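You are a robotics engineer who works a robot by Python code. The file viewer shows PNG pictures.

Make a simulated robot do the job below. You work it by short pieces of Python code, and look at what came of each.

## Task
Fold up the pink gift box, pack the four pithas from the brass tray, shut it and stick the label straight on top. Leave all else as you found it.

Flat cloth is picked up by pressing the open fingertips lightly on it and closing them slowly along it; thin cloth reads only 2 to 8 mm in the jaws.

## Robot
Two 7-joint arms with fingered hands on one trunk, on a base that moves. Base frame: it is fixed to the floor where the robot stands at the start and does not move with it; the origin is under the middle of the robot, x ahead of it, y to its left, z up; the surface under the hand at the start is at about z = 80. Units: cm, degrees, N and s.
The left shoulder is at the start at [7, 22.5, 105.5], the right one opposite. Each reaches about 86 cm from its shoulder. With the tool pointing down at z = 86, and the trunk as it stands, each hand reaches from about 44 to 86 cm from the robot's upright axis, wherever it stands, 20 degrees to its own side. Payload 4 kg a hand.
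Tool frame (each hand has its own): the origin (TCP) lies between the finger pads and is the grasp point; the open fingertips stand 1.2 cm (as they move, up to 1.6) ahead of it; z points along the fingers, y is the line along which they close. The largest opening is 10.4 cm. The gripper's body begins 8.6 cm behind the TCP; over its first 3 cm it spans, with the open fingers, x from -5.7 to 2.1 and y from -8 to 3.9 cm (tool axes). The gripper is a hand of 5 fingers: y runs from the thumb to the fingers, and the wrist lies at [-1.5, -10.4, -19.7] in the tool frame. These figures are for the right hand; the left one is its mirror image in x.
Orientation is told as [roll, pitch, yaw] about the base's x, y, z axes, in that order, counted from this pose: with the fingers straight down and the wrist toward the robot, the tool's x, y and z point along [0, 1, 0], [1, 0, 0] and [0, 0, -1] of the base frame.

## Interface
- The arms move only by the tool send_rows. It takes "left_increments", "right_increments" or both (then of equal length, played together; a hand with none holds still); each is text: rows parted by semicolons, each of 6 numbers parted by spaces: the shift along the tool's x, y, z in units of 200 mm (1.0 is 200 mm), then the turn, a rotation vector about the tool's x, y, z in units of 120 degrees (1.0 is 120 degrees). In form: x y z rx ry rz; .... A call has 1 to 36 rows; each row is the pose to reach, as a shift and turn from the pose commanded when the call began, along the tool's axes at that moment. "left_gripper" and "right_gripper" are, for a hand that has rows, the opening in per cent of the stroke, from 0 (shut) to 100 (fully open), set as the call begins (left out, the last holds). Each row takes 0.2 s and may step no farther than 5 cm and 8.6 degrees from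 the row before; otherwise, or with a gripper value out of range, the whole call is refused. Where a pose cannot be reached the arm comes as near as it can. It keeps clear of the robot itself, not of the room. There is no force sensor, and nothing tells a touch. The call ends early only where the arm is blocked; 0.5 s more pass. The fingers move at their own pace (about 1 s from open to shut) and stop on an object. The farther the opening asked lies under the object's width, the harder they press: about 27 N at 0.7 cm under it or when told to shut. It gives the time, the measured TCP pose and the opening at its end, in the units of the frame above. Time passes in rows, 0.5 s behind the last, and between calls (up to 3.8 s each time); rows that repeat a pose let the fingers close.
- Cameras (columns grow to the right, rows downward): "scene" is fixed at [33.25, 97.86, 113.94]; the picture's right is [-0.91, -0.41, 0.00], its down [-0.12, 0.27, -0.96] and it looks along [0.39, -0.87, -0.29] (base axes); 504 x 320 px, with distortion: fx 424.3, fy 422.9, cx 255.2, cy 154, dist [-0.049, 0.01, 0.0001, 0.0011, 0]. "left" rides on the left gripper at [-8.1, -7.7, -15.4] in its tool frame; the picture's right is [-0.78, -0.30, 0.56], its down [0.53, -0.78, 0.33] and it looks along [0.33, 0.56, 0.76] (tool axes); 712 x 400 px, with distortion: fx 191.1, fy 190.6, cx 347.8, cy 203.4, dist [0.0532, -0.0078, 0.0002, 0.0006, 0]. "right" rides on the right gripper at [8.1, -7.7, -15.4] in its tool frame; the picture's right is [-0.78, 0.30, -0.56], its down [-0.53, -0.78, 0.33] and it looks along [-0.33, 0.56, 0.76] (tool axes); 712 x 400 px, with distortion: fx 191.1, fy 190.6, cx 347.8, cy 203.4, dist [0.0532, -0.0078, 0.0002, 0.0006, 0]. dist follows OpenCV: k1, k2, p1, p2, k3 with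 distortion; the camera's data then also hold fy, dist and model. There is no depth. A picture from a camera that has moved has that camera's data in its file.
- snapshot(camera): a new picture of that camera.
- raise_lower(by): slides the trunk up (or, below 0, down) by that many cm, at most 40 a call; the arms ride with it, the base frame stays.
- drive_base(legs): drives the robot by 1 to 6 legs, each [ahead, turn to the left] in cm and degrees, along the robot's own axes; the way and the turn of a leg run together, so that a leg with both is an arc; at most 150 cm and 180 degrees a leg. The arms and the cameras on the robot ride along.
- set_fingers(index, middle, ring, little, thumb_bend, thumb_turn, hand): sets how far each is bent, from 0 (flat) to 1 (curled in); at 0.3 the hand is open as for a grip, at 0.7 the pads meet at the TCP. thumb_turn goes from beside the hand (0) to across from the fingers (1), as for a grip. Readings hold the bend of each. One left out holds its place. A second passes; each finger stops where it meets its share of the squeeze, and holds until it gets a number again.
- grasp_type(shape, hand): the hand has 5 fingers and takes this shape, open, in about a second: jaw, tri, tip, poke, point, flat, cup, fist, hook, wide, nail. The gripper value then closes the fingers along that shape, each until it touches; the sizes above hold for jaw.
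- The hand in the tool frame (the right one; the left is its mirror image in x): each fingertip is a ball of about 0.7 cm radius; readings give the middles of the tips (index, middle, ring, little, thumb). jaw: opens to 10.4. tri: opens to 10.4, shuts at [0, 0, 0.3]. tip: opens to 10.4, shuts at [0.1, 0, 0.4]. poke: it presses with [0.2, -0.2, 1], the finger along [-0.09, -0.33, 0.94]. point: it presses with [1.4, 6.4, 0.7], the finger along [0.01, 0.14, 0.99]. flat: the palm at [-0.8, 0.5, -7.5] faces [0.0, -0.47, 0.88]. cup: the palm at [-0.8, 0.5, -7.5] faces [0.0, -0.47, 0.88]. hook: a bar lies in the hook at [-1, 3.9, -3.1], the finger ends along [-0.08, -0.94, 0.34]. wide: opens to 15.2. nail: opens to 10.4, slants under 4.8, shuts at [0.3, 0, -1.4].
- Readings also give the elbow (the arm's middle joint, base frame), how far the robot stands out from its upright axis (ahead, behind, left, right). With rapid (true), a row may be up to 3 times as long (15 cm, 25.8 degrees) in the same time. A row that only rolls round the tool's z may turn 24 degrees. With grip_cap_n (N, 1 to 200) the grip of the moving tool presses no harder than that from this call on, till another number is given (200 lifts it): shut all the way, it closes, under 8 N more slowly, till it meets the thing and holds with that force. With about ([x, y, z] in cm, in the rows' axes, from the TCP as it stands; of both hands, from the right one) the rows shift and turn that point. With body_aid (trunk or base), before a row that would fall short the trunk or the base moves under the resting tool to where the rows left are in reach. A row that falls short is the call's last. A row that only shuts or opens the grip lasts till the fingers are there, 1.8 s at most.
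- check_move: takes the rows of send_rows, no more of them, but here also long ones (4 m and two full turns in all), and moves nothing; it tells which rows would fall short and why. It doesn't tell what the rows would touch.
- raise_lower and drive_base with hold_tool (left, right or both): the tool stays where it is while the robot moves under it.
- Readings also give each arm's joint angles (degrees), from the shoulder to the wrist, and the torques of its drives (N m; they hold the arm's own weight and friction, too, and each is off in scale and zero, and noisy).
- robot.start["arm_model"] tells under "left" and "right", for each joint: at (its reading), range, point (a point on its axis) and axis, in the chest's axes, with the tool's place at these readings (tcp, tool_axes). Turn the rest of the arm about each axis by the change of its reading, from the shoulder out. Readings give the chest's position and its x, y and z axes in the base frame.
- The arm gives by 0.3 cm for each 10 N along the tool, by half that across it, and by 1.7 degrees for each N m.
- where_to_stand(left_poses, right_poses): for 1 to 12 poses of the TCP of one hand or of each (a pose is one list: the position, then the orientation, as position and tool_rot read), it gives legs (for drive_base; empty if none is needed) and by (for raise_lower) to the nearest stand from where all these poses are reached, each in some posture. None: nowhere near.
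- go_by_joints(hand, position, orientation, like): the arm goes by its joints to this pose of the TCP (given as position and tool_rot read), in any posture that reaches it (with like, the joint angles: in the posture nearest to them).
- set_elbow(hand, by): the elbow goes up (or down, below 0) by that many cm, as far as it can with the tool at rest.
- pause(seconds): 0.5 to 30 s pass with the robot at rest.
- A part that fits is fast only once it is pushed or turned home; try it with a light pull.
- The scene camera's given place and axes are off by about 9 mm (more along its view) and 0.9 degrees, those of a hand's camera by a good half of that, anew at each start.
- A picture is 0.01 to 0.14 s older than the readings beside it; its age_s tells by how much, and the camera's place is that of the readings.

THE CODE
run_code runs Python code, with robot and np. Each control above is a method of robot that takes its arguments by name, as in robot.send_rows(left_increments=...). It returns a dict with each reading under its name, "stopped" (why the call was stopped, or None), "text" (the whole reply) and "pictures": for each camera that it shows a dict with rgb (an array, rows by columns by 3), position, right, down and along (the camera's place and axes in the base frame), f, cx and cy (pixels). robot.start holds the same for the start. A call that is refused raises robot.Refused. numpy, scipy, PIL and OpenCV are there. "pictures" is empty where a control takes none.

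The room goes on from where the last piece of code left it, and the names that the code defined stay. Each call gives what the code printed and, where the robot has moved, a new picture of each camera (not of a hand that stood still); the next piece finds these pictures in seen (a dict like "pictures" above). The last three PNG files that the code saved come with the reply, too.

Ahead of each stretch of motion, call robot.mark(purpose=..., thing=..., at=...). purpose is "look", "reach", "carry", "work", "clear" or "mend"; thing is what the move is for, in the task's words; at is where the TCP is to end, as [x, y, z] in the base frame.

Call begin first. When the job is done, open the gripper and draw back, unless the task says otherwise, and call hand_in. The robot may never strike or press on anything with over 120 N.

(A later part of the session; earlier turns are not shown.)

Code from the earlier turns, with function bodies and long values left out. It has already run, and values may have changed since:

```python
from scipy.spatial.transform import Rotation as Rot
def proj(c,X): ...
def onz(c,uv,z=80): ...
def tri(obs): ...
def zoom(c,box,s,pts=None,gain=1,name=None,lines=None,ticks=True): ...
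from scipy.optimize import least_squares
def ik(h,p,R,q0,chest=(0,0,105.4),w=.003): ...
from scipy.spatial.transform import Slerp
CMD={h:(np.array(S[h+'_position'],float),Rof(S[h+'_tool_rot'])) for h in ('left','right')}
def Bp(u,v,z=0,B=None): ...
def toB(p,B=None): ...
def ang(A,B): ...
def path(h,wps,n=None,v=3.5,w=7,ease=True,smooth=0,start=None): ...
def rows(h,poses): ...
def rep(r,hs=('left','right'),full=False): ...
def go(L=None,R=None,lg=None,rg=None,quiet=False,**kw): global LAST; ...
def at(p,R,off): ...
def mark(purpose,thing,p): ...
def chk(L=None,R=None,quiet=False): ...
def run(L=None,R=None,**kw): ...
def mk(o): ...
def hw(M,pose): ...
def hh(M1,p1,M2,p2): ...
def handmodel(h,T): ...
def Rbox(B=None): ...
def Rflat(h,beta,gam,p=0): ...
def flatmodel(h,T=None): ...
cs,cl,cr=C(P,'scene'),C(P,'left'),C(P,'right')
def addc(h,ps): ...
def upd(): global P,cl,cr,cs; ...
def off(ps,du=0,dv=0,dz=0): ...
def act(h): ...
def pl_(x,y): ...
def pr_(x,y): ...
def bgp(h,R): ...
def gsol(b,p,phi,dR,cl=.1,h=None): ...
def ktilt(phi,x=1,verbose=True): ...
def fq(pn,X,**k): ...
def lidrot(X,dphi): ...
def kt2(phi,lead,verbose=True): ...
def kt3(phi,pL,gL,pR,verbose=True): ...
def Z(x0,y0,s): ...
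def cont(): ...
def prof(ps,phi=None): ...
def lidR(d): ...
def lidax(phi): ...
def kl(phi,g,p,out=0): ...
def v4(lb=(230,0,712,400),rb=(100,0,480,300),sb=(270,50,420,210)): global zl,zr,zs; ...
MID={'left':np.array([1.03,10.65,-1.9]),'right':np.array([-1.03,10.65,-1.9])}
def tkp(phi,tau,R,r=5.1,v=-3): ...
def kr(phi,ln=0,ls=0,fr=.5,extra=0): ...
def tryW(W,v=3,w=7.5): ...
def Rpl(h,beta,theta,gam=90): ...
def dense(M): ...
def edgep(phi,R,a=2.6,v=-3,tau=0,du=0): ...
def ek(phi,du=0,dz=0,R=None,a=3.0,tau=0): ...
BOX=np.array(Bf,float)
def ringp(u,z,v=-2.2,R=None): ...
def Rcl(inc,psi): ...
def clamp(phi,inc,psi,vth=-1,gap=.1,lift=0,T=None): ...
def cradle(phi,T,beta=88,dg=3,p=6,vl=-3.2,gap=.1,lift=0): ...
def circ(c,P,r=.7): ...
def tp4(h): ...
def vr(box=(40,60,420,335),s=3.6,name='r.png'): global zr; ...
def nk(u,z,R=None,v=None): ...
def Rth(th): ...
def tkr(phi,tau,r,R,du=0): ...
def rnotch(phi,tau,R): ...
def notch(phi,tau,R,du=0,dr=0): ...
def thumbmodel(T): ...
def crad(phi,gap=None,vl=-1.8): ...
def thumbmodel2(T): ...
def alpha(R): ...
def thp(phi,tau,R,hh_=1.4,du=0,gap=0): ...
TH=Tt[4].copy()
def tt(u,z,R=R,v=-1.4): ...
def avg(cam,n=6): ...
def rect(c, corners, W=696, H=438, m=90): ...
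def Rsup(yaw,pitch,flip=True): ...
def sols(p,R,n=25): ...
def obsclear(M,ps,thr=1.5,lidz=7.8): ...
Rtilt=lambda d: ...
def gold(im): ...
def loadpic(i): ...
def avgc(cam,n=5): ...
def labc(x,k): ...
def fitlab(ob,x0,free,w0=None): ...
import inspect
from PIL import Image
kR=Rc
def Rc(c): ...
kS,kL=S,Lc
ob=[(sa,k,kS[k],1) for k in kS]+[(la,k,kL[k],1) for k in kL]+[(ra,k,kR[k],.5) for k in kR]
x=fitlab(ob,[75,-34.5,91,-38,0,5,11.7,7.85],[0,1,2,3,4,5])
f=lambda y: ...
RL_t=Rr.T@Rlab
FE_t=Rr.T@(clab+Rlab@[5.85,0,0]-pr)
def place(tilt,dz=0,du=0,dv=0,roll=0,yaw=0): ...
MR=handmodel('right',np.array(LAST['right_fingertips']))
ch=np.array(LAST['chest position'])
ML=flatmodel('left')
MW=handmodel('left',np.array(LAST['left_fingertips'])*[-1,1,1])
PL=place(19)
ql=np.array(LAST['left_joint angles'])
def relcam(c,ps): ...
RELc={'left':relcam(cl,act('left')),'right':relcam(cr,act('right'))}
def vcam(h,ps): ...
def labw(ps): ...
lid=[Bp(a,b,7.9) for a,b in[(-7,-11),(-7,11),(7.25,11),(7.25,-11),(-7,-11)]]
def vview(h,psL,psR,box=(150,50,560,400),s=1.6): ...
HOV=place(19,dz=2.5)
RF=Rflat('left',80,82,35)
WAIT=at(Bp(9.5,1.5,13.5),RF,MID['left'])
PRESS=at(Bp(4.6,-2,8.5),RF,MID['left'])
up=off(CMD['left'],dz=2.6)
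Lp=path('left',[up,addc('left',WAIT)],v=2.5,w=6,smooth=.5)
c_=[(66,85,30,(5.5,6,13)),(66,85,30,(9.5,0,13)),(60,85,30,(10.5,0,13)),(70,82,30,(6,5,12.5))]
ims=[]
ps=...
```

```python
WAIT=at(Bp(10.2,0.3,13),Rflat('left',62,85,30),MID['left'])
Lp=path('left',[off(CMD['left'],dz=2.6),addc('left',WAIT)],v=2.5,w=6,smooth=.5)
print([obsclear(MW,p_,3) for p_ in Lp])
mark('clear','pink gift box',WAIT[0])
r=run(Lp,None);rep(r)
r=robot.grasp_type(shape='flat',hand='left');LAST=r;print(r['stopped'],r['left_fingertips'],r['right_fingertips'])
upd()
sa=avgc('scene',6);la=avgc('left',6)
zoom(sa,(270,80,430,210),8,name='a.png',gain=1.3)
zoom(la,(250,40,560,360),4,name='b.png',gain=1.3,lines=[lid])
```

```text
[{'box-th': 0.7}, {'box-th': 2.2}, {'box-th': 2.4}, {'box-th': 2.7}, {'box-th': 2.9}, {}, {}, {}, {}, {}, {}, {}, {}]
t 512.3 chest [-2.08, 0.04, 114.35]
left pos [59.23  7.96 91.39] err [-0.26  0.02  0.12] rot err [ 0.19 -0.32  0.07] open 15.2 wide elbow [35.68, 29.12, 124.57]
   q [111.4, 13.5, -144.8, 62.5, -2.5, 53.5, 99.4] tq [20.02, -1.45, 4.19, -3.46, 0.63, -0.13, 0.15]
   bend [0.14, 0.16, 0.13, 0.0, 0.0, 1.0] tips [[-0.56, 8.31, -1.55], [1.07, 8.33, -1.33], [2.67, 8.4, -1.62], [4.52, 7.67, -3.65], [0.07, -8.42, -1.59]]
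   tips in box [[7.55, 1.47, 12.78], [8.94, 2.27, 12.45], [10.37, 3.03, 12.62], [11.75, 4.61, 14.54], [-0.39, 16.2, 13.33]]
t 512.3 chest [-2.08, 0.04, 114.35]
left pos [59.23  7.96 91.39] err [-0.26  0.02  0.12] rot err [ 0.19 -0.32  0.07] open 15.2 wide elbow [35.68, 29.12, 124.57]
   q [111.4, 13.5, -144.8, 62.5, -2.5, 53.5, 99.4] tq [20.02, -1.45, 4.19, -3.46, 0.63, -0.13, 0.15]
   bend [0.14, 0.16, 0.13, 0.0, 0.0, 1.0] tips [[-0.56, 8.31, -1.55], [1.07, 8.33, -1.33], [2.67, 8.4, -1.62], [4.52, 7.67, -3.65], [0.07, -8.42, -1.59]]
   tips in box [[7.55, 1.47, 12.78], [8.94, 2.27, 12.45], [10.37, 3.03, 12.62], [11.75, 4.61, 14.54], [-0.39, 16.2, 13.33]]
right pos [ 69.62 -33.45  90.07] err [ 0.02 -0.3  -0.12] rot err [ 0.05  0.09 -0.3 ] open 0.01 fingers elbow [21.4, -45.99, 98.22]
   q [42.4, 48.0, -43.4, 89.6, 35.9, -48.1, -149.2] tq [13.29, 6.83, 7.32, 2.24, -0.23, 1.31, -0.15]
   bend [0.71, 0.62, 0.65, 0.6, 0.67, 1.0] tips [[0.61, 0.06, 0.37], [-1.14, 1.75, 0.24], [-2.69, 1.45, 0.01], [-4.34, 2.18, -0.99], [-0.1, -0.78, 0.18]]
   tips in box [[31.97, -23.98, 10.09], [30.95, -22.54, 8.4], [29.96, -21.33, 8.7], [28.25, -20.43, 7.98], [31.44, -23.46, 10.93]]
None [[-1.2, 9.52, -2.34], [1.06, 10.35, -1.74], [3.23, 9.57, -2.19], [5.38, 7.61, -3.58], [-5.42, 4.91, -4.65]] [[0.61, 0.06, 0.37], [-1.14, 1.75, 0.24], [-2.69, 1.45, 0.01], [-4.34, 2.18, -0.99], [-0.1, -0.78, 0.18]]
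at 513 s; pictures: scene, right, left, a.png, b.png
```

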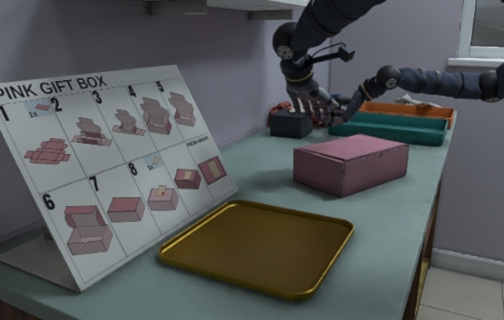

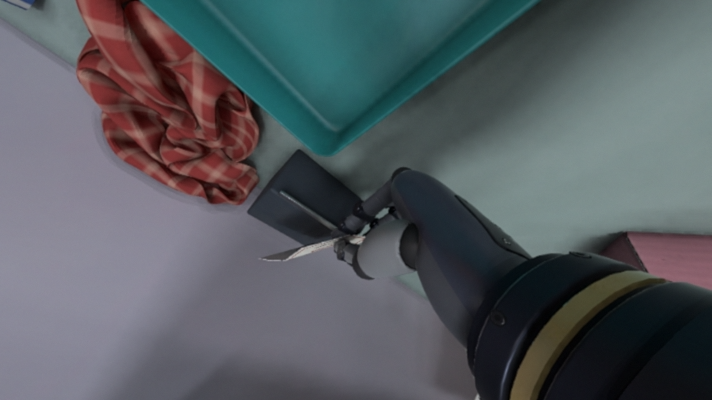

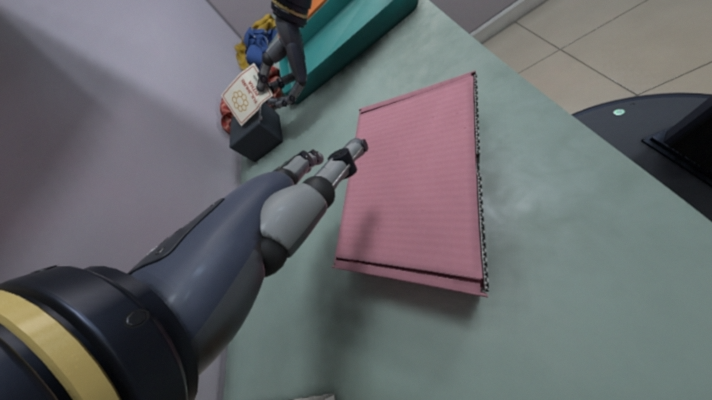

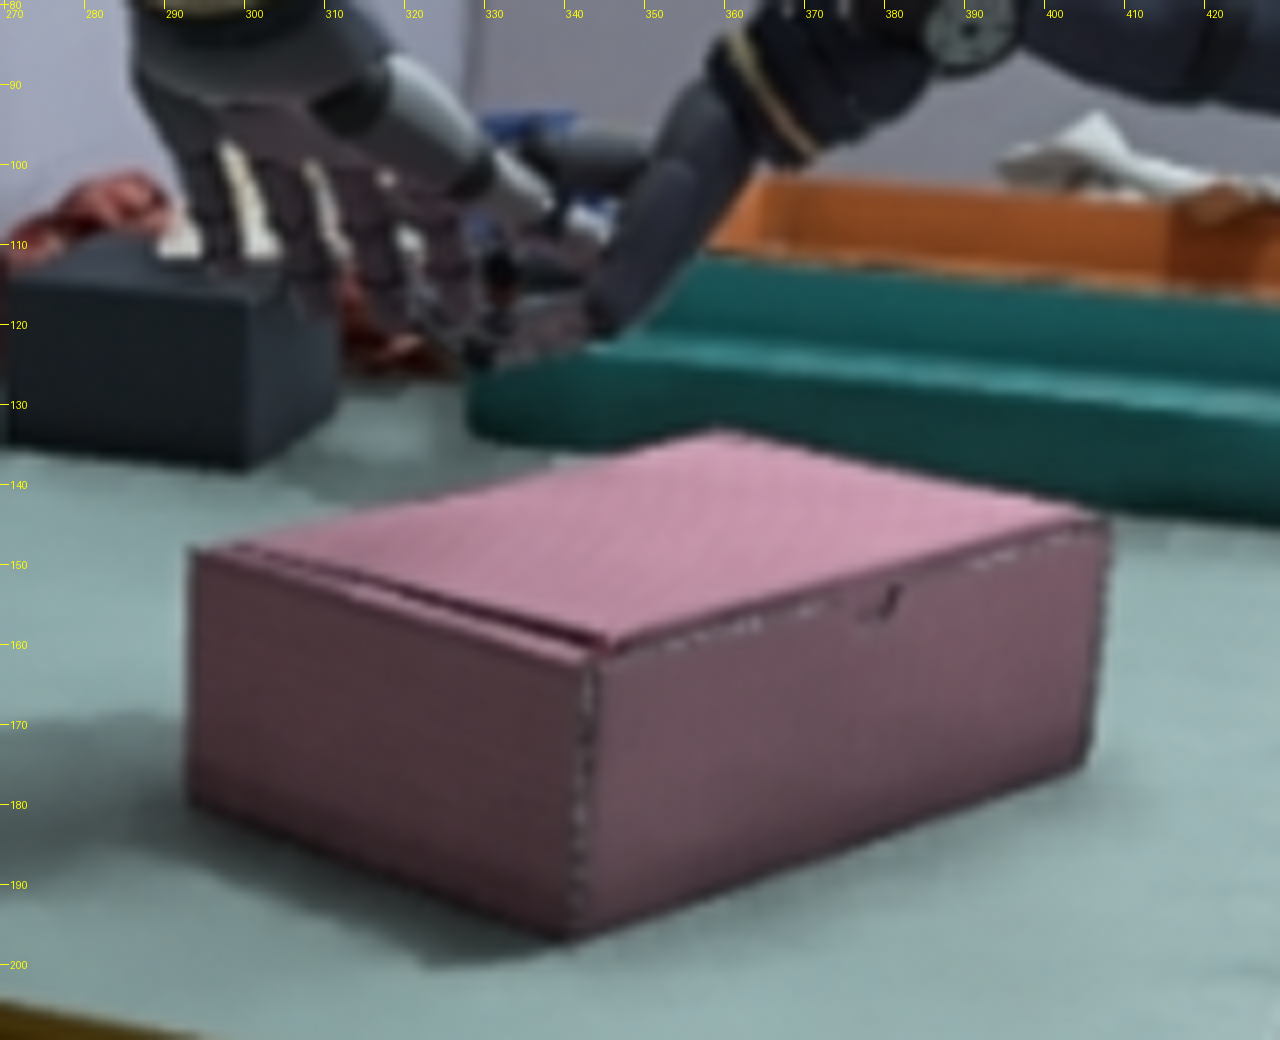

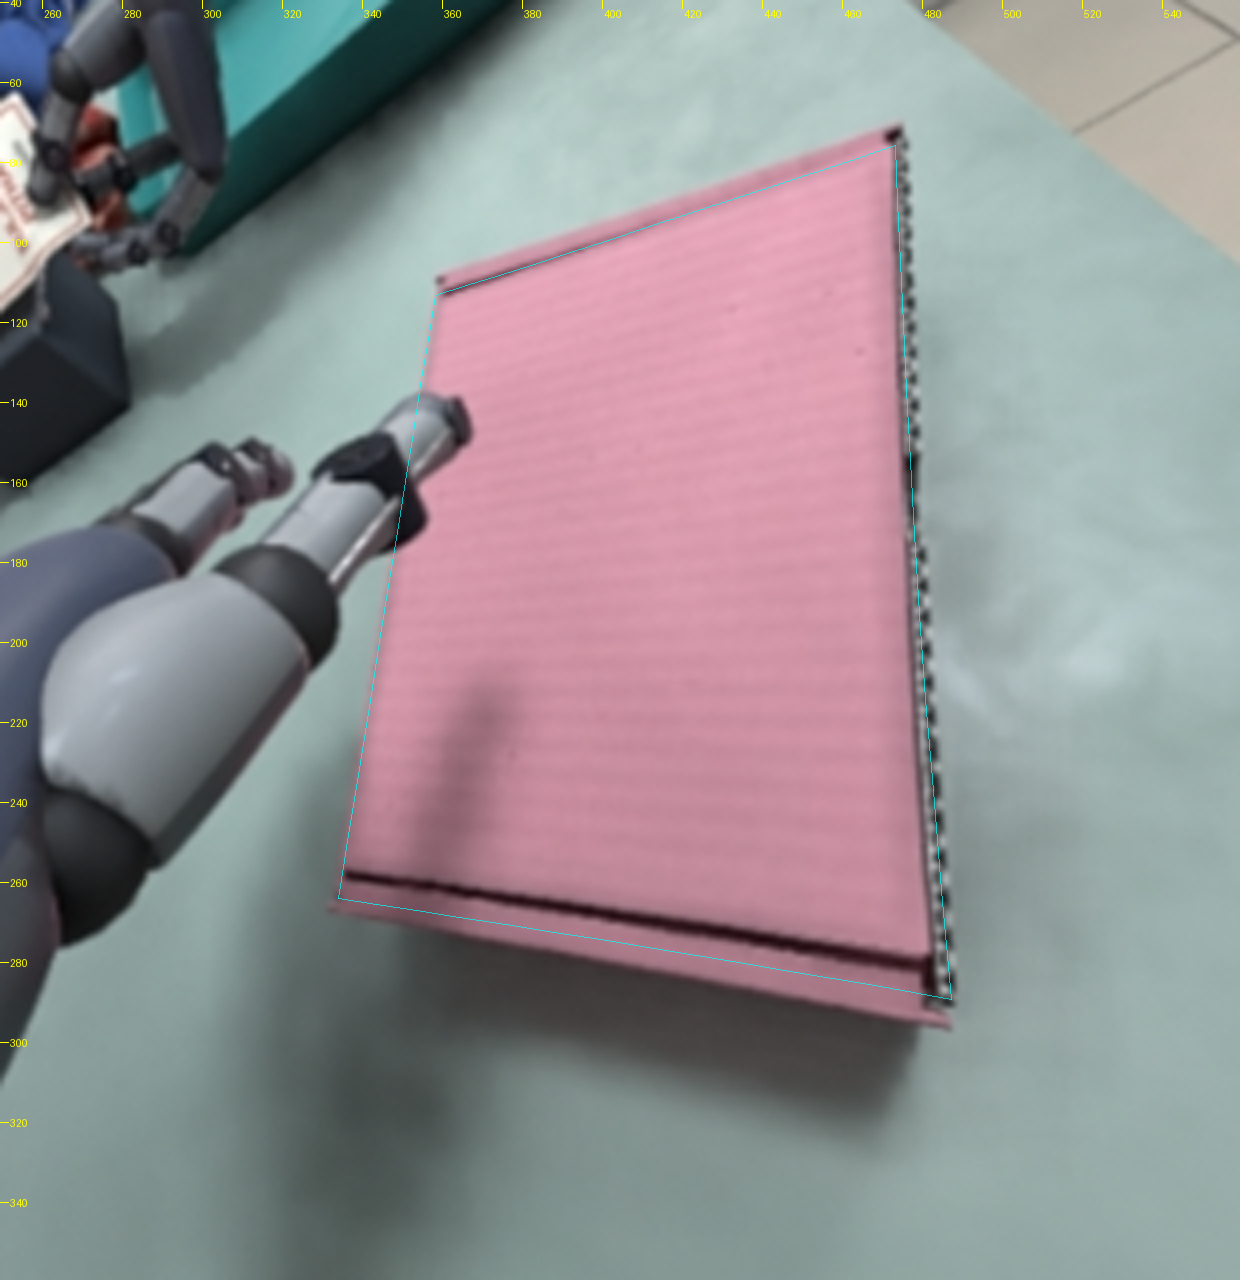

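```python
Zb=Z(250,40,4)
for nm,p,z in[('lid br',(440,295),7.8),('lid fr',(893,147),8.05),('lid fl',(925,953),8.05),('lid bl',(347,872),7.8),('o br',(437,278),7.7),('o fr',(902,124),7.7),('o fl',(950,1030),7.7),('o bl',(328,910),7.7)]:
    print(nm,toB(onz(la,Zb(*p),79.92+z)).round(2))
pr,Rr=act('right')
zoom(la,(210,50,300,140),12,name='b.png',gain=1.1,lines=[labw((pr,Rr))])
Zs=Z(270,80,8)
for nm,p,pl in[('o fl',(588,668),(950,1030)),('o bl',(192,548),(328,910)),('lid fl',(612,637),(925,953)),('o fr',(1108,520),(902,124)),('o br',(725,428),(437,278))]:
    X,e=tri([(sa,Zs(*p)),(la,Zb(*pl))]);print(nm,toB(X).round(2),e)
```

```text
lid br [  7.11 -11.06   7.8 ]
lid fr [ -6.93 -10.82   8.05]
lid fl [-6.64 10.24  8.05]
lid bl [ 7.17 10.24  7.8 ]
o br [  7.43 -12.07   7.7 ]
o fr [ -7.18 -11.94   7.7 ]
o fl [-6.94 11.56  7.7 ]
o bl [ 7.69 11.36  7.7 ]
o fl [-6.96 11.55  7.59] [array([-0.1, -0. ]), array([ 0.2, -0.1])]
o bl [ 7.71 11.34  7.58] [array([-0.2, -0.1]), array([ 0.4, -0.2])]
lid fl [-6.64 10.24  8.09] [array([-0., -0.]), array([ 0.1, -0. ])]
o fr [ -7.16 -11.97   7.63] [array([ 0.1, -0.1]), array([-0.3,  0.4])]
o br [  7.4  -12.35   7.6 ] [array([-0.7,  0.1]), array([ 0.7, -1. ])]
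at 513 s; pictures: b.png
```

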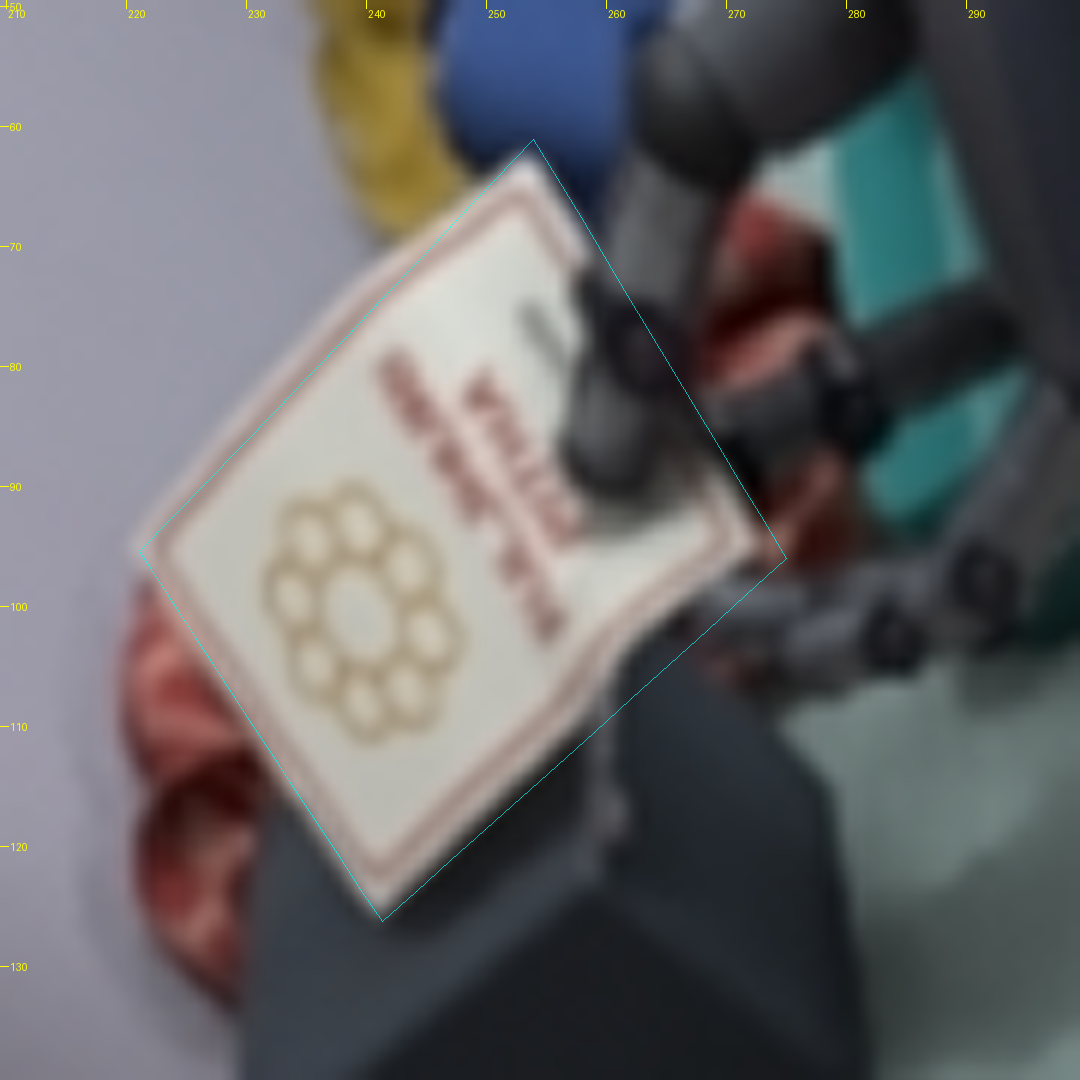

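```python
BOX_old=list(BOX);c0=Bp(0.25,-0.32,0);BOX[0],BOX[1],BOX[3]=float(c0[0]),float(c0[1]),-26.88
print(BOX)
for nm,p,z in[('lid br',(440,295),7.8),('lid fr',(893,147),8.05),('lid fl',(925,953),8.05),('lid bl',(347,872),7.8),('o br',(437,278),7.65),('o fr',(902,124),7.65),('o fl',(950,1030),7.65),('o bl',(328,910),7.65)]:
    print(nm,toB(onz(la,Zb(*p),79.92+z)).round(2))
Zl2=Z(210,50,12);ra=avgc('right',6)
f=lambda y:np.concatenate([proj(ob[0][0],y[:3])-kS['fl'],proj(la,y[:3])-Zl2(382,915),proj(ob[0][0],y[3:])-kS['fr'],proj(la,y[3:])-Zl2(130,548),.7*(proj(ra,y[3:])-kR['fr']),[5*(np.linalg.norm(y[:3]-y[3:])-7.8)]])
s=least_squares(f,np.r_[labc(x,'fl'),labc(x,'fr')]);print(s.x,s.fun);d=s.x[3:]-s.x[:3];print(np.degrees(np.arctan2(d[2],-d[1])),np.degrees(np.arctan2(d[0],np.hypot(d[1],d[2]))))
print(Rr.T@((s.x[3:]+s.x[:3])/2-pr),FE_t)
```

```text
[ 52.06   1.22  79.92 -26.88]
lid br [  6.97 -10.67   7.8 ]
lid fr [ -7.07 -10.58   8.05]
lid fl [-7.   10.49  8.05]
lid bl [ 6.81 10.63  7.8 ]
o br [  7.34 -11.73   7.65]
o fr [ -7.3  -11.76   7.65]
o fl [-7.32 11.8   7.65]
o bl [ 7.34 11.76  7.65]
[ 80.08 -32.11  88.1   79.97 -37.7   93.5 ] [-0.34 -0.84  0.6   0.21 -0.68 -1.29 -0.21 -0.56  0.51 -0.83 -0.13]
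44.092323081247756 -0.7988263868339824
[ 2.28 -0.78 10.25] [ 2.26 -0.71 10.33]
at 513 s; pictures: none, as the robot has not moved
```

```python
Rlab=Rot.from_euler('xyz',[-40.5,1.2,-0.8],degrees=True).as_matrix();RL_t=Rr.T@Rlab
def place(tilt,dz=0,du=0,dv=0,roll=0,yaw=0):
    RLw=Rbox()@Rot.from_euler('xyz',[roll,tilt,yaw],degrees=True).as_matrix()
    return at(Bp(5.8+du,-2+dv,7.8+dz),RLw@RL_t.T,FE_t)
MR=handmodel('right',np.array(LAST['right_fingertips']));ML=flatmodel('left',LAST['left_fingertips'])
g=np.array([FE_t+RL_t@[a,b,0] for a in np.linspace(-11.7,0,7) for b in np.linspace(-3.9,3.9,5)])
MLab=mk([('lab',*p,0.05) for p in g])
HOV=place(18,dz=2.6)
def mid(a,b,s): return (a[0]*(1-s)+b[0]*s,Slerp([0,1],Rot.from_matrix([a[1],b[1]]))(s).as_matrix())
c0=CMD['right'];H=addc('right',HOV)
w1=mid(c0,H,.08);w1=(w1[0]+[-1,0,3.0],w1[1])
w2=mid(c0,H,.55);w2=(w2[0]+[-1.5,-1.5,4.0],mid(c0,H,.6)[1])
w3=mid(c0,H,.88);w3=(w3[0]+[-.3,-.6,1.8],mid(c0,H,.95)[1])
Rp=path('right',[w1,w2,w3,H],v=2.4,w=5,smooth=.9)
print(len(Rp),ang(c0[1],H[1]));chk(None,Rp)
for p_ in Rp: print(toB(p_[0]).round(1),obsclear(MR,p_,4,8.1),obsclear(MLab,p_,4,8.0),hh(ML,act('left'),MR,p_)[0],hh(ML,act('left'),MLab,p_)[0])
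```

```text
20 54.30201066112897
20 rows: every row is in reach
[ 30.3 -22.4  11. ] {} {'block-lab': 1.8, 'bar-lab': 1.9} 24.7 28.6
[ 28.6 -21.8  12.5] {} {'block-lab': 3.2, 'bar-lab': 3.4} 22.9 26.9
[ 26.8 -21.   13.5] {} {} 21.1 25.0
[ 24.8 -19.9  14. ] {} {} 18.9 22.9
[ 22.8 -18.8  14.3] {} {} 16.7 20.7
[ 20.7 -17.7  14.6] {} {} 14.6 18.7
[ 18.7 -16.5  15. ] {} {} 12.6 16.7
[ 16.7 -15.4  15.3] {} {} 10.9 14.8
[ 14.6 -14.3  15.6] {} {} 9.0 13.2
[ 12.6 -13.2  15.9] {} {} 7.5 11.6
[ 10.7 -11.9  16.1] {} {} 6.4 10.0
[  8.8 -10.5  16. ] {} {} 5.4 8.2
[ 7.  -9.  15.8] {} {} 4.6 6.6
[ 5.1 -7.6 15.6] {} {} 3.2 4.9
[ 3.3 -6.1 15.4] {'box-idx2': 4.0} {} 2.0 3.3
[ 1.5 -4.7 15.2] {'box-idx2': 3.9} {} 1.2 1.9
[-0.3 -3.2 14.9] {'box-idx2': 3.7} {} 1.7 1.1
[-2.1 -1.8 14.4] {'box-idx2': 3.2} {'box-lab': 3.0} 2.7 1.7
[-3.4 -0.7 14. ] {'box-idx2': 2.8} {'box-lab': 2.5} 3.9 2.5
[-4.1 -0.2 13.7] {'box-idx2': 2.6} {'box-lab': 2.3} 4.6 2.9
at 513 s; pictures: scene
```

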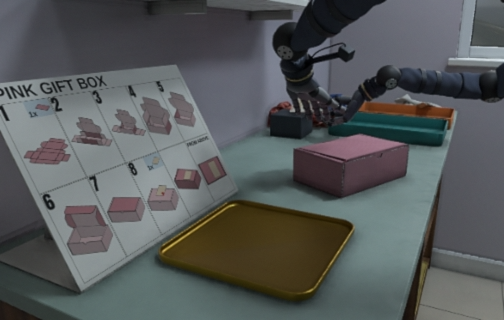

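```python
Rs=lambda s:mid(c0,H,s)[1]
wp=[(Bp(28.2,-22.3,13.0),Rs(.08)),(Bp(8,-17.5,15.3),Rs(.6)),(Bp(-2.8,-9.5,14.9),Rs(.92)),H]
Rp=path('right',wp,v=2.7,w=5,smooth=1.3)
print(len(Rp));chk(None,Rp)
for p_ in Rp: print(toB(p_[0]).round(1),obsclear(MR,p_,4,8.1),obsclear(MLab,p_,4,8.0),hh(ML,act('left'),MR,p_)[0],hh(ML,act('left'),MLab,p_)[0])
print(robot.check_move(right_increments=rows('right',Rp))['text'][:1500])
```

```text
20
20 rows: every row is in reach
[ 30.2 -22.6  11.1] {} {'block-lab': 1.9, 'bar-lab': 2.0} 24.7 28.7
[ 28.1 -22.2  12.4] {} {'block-lab': 3.1, 'bar-lab': 3.2} 23.0 26.9
[ 25.9 -21.7  13.2] {} {'block-lab': 4.0} 21.3 25.0
[ 23.4 -21.2  13.5] {} {} 19.4 23.2
[ 20.9 -20.6  13.8] {} {} 17.6 21.4
[ 18.5 -20.   14.1] {} {} 16.1 19.8
[ 16.  -19.4  14.4] {} {} 14.8 18.4
[ 13.5 -18.8  14.7] {} {} 13.6 17.2
[ 11.  -18.2  15. ] {} {} 12.8 16.1
[  8.6 -17.4  15.1] {} {} 12.0 14.9
[  6.4 -16.2  15.2] {} {} 11.3 13.4
[  4.3 -14.8  15.2] {'box-mid2': 3.7} {} 10.5 11.8
[  2.2 -13.2  15.1] {'box-idx2': 3.6} {} 9.4 10.2
[  0.2 -11.7  15. ] {'box-idx2': 3.5} {} 8.3 8.7
[ -1.6 -10.   14.9] {'box-idx2': 3.5} {'box-lab': 3.9} 7.4 7.2
[-2.7 -7.9 14.7] {'box-idx2': 3.4} {'box-lab': 3.4} 6.4 5.5
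[-3.3 -5.6 14.4] {'box-idx2': 3.2} {'box-lab': 3.1} 5.4 3.6
[-3.7 -3.  14.1] {'box-idx2': 2.9} {'box-lab': 2.7} 4.6 2.5
[-3.9 -1.1 13.9] {'box-idx2': 2.7} {'box-lab': 2.4} 4.4 2.7
[-4.1 -0.2 13.7] {'box-idx2': 2.6} {'box-lab': 2.3} 4.6 2.9
every row is in reach
right fingertips at the last pose, as now bent (base frame): [[48.5, 2.2, 93.1], [49.3, 4.5, 93.0], [49.7, 5.4, 94.3], [49.6, 7.3, 95.2], [48.5, 2.2, 94.2]]
at 513 s; pictures: scene
```

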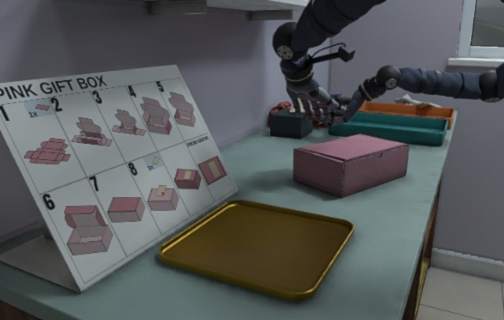

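```python
assert 'rg=None' in inspect.getsource(go).split('\n')[0],inspect.getsource(go)
mark('carry','label',place(18)[0])
r=run(None,Rp);rep(r,('right',))
upd();sa=avgc('scene',6);la=avgc('left',6);ra=avgc('right',6)
lid=[Bp(a,b,z) for a,b,z in[(-7.05,-10.6,8.05),(-7.05,10.6,8.05),(6.9,10.6,7.8),(6.9,-10.6,7.8),(-7.05,-10.6,8.05)]]
LW=labw(act('right'))
zoom(sa,(270,80,430,210),8,name='a.png',gain=1.3,lines=[LW])
zoom(la,(320,50,520,310),5,name='b.png',gain=1.1,lines=[lid,LW])
zoom(ra,(170,130,450,320),5,name='c.png',gain=1.3,lines=[lid,LW])
```

```text
t 518.3 chest [-2.08, 0.02, 114.53]
right pos [48.48  2.61 93.51] err [ 0.15 -0.23 -0.16] rot err [ 0.08  0.02 -0.03] open 0.01 fingers elbow [25.09, -20.17, 88.42]
   q [35.6, -1.0, -58.2, 115.3, -10.6, -102.9, -75.0] tq [10.47, -4.12, 3.15, 4.07, -0.45, 0.93, -0.17]
   bend [0.71, 0.62, 0.65, 0.6, 0.67, 1.0] tips [[0.61, 0.06, 0.37], [-1.14, 1.75, 0.24], [-2.69, 1.45, 0.01], [-4.34, 2.18, -0.99], [-0.1, -0.78, 0.18]]
   tips in box [[-3.54, -0.78, 13.07], [-3.84, 1.64, 13.0], [-3.83, 2.6, 14.27], [-4.77, 4.27, 15.04], [-3.47, -0.8, 14.18]]
t 518.3 chest [-2.08, 0.02, 114.53]
right pos [48.48  2.61 93.51] err [ 0.15 -0.23 -0.16] rot err [ 0.08  0.02 -0.03] open 0.01 fingers elbow [25.09, -20.17, 88.42]
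   q [35.6, -1.0, -58.2, 115.3, -10.6, -102.9, -75.0] tq [10.47, -4.12, 3.15, 4.07, -0.45, 0.93, -0.17]
   bend [0.71, 0.62, 0.65, 0.6, 0.67, 1.0] tips [[0.61, 0.06, 0.37], [-1.14, 1.75, 0.24], [-2.69, 1.45, 0.01], [-4.34, 2.18, -0.99], [-0.1, -0.78, 0.18]]
   tips in box [[-3.54, -0.78, 13.07], [-3.84, 1.64, 13.0], [-3.83, 2.6, 14.27], [-4.77, 4.27, 15.04], [-3.47, -0.8, 14.18]]
at 518 s; pictures: scene, right, a.png, b.png, c.png
```

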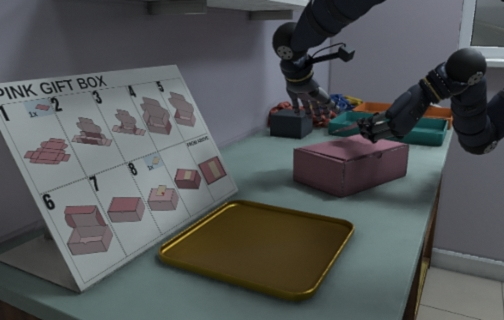

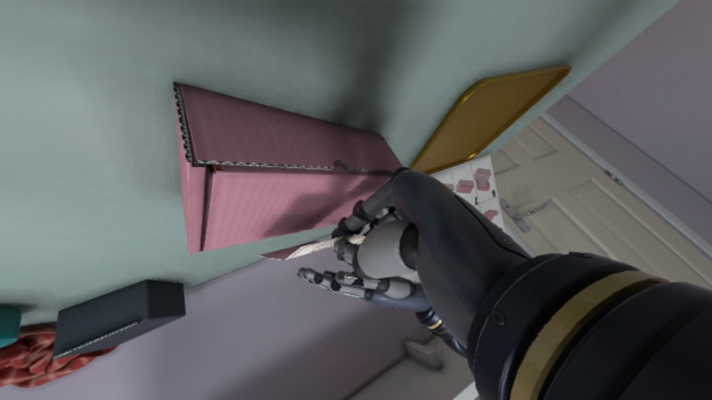

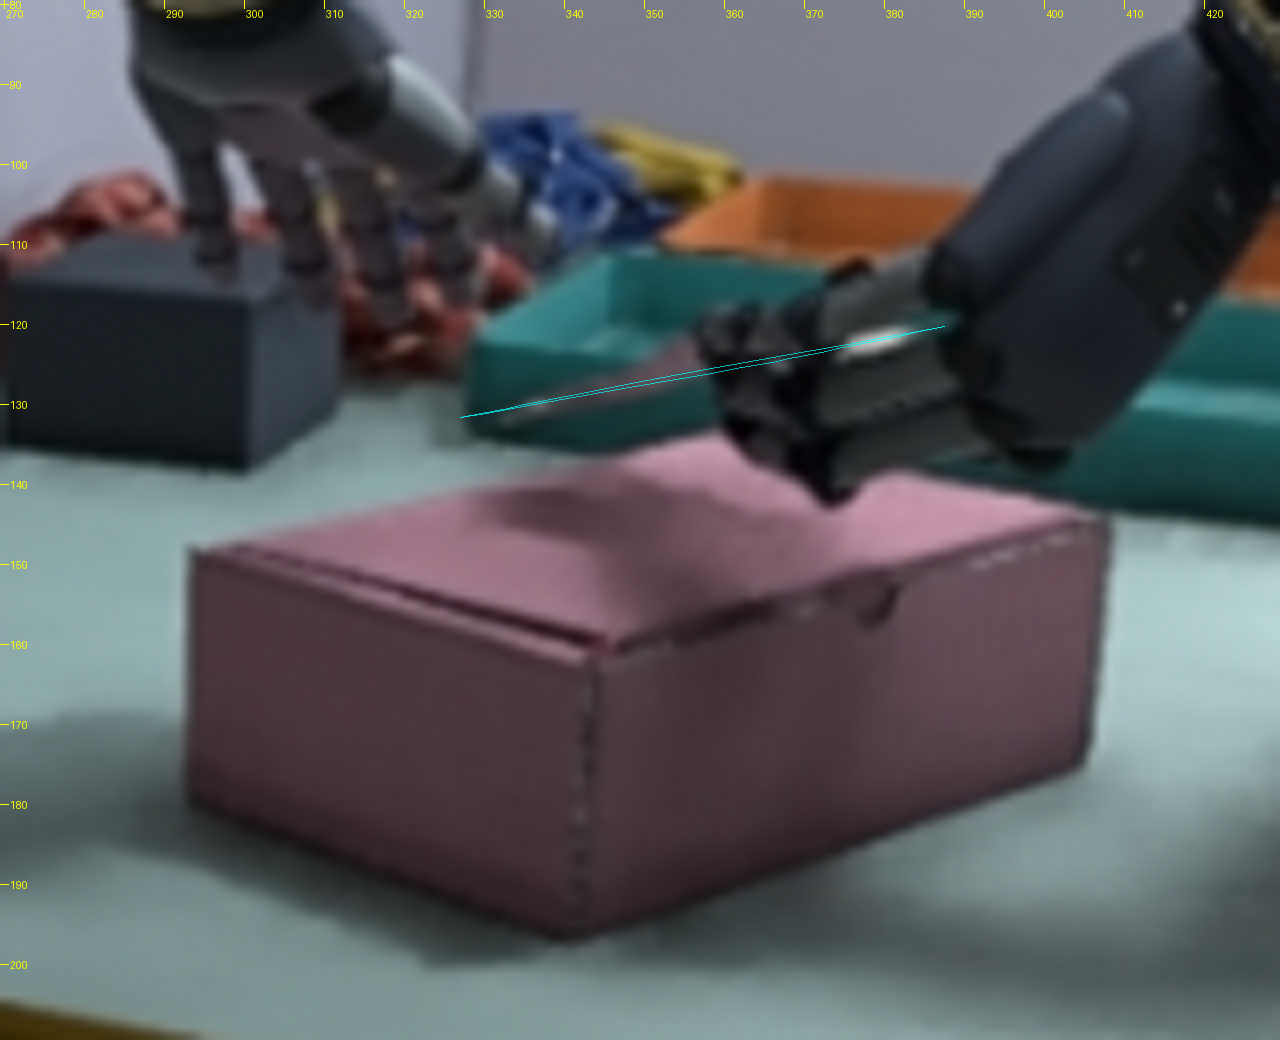

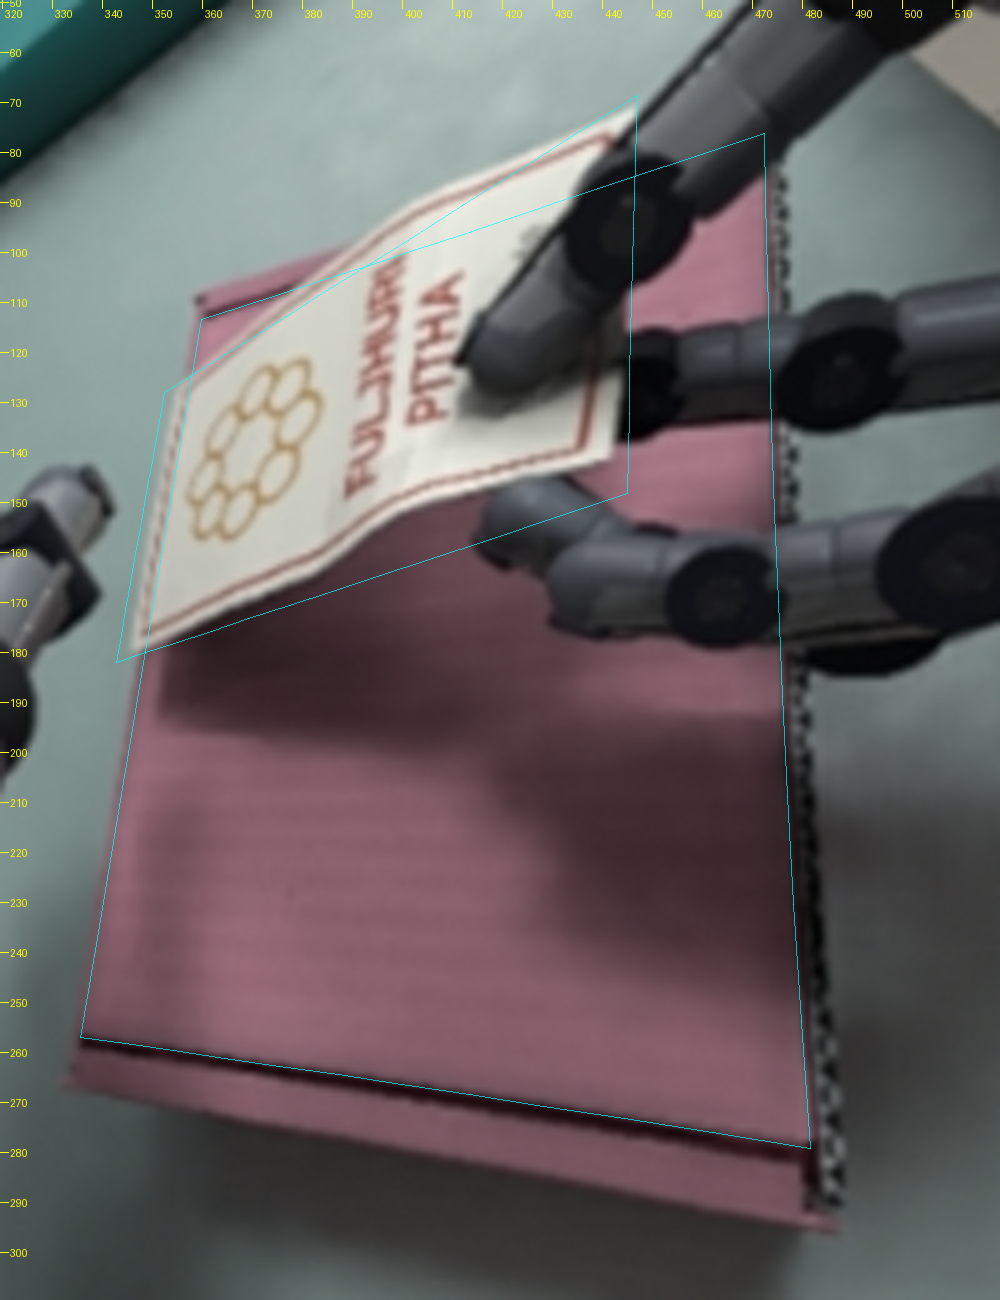

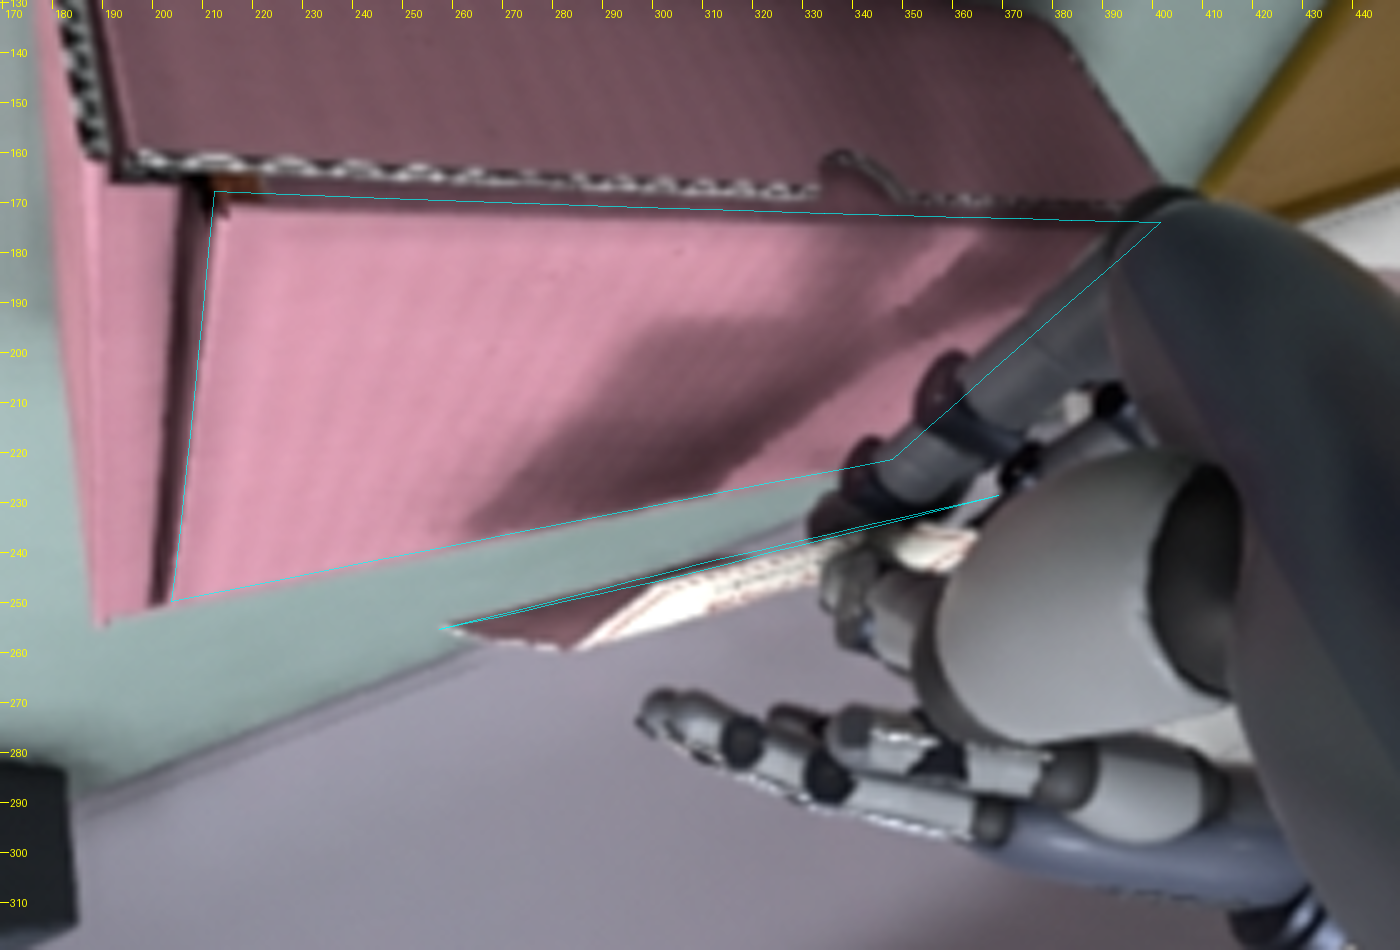

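```python
sa=avgc('scene',12);la=avgc('left',8);ra=avgc('right',8)
zoom(sa,(315,108,395,158),17,name='a.png',gain=1.8)
zoom(la,(335,62,460,192),10,name='b.png',gain=1.0)
zoom(ra,(245,215,385,275),10,name='c.png',gain=1.2)
```

```text
at 518 s; pictures: a.png, b.png, c.png
```

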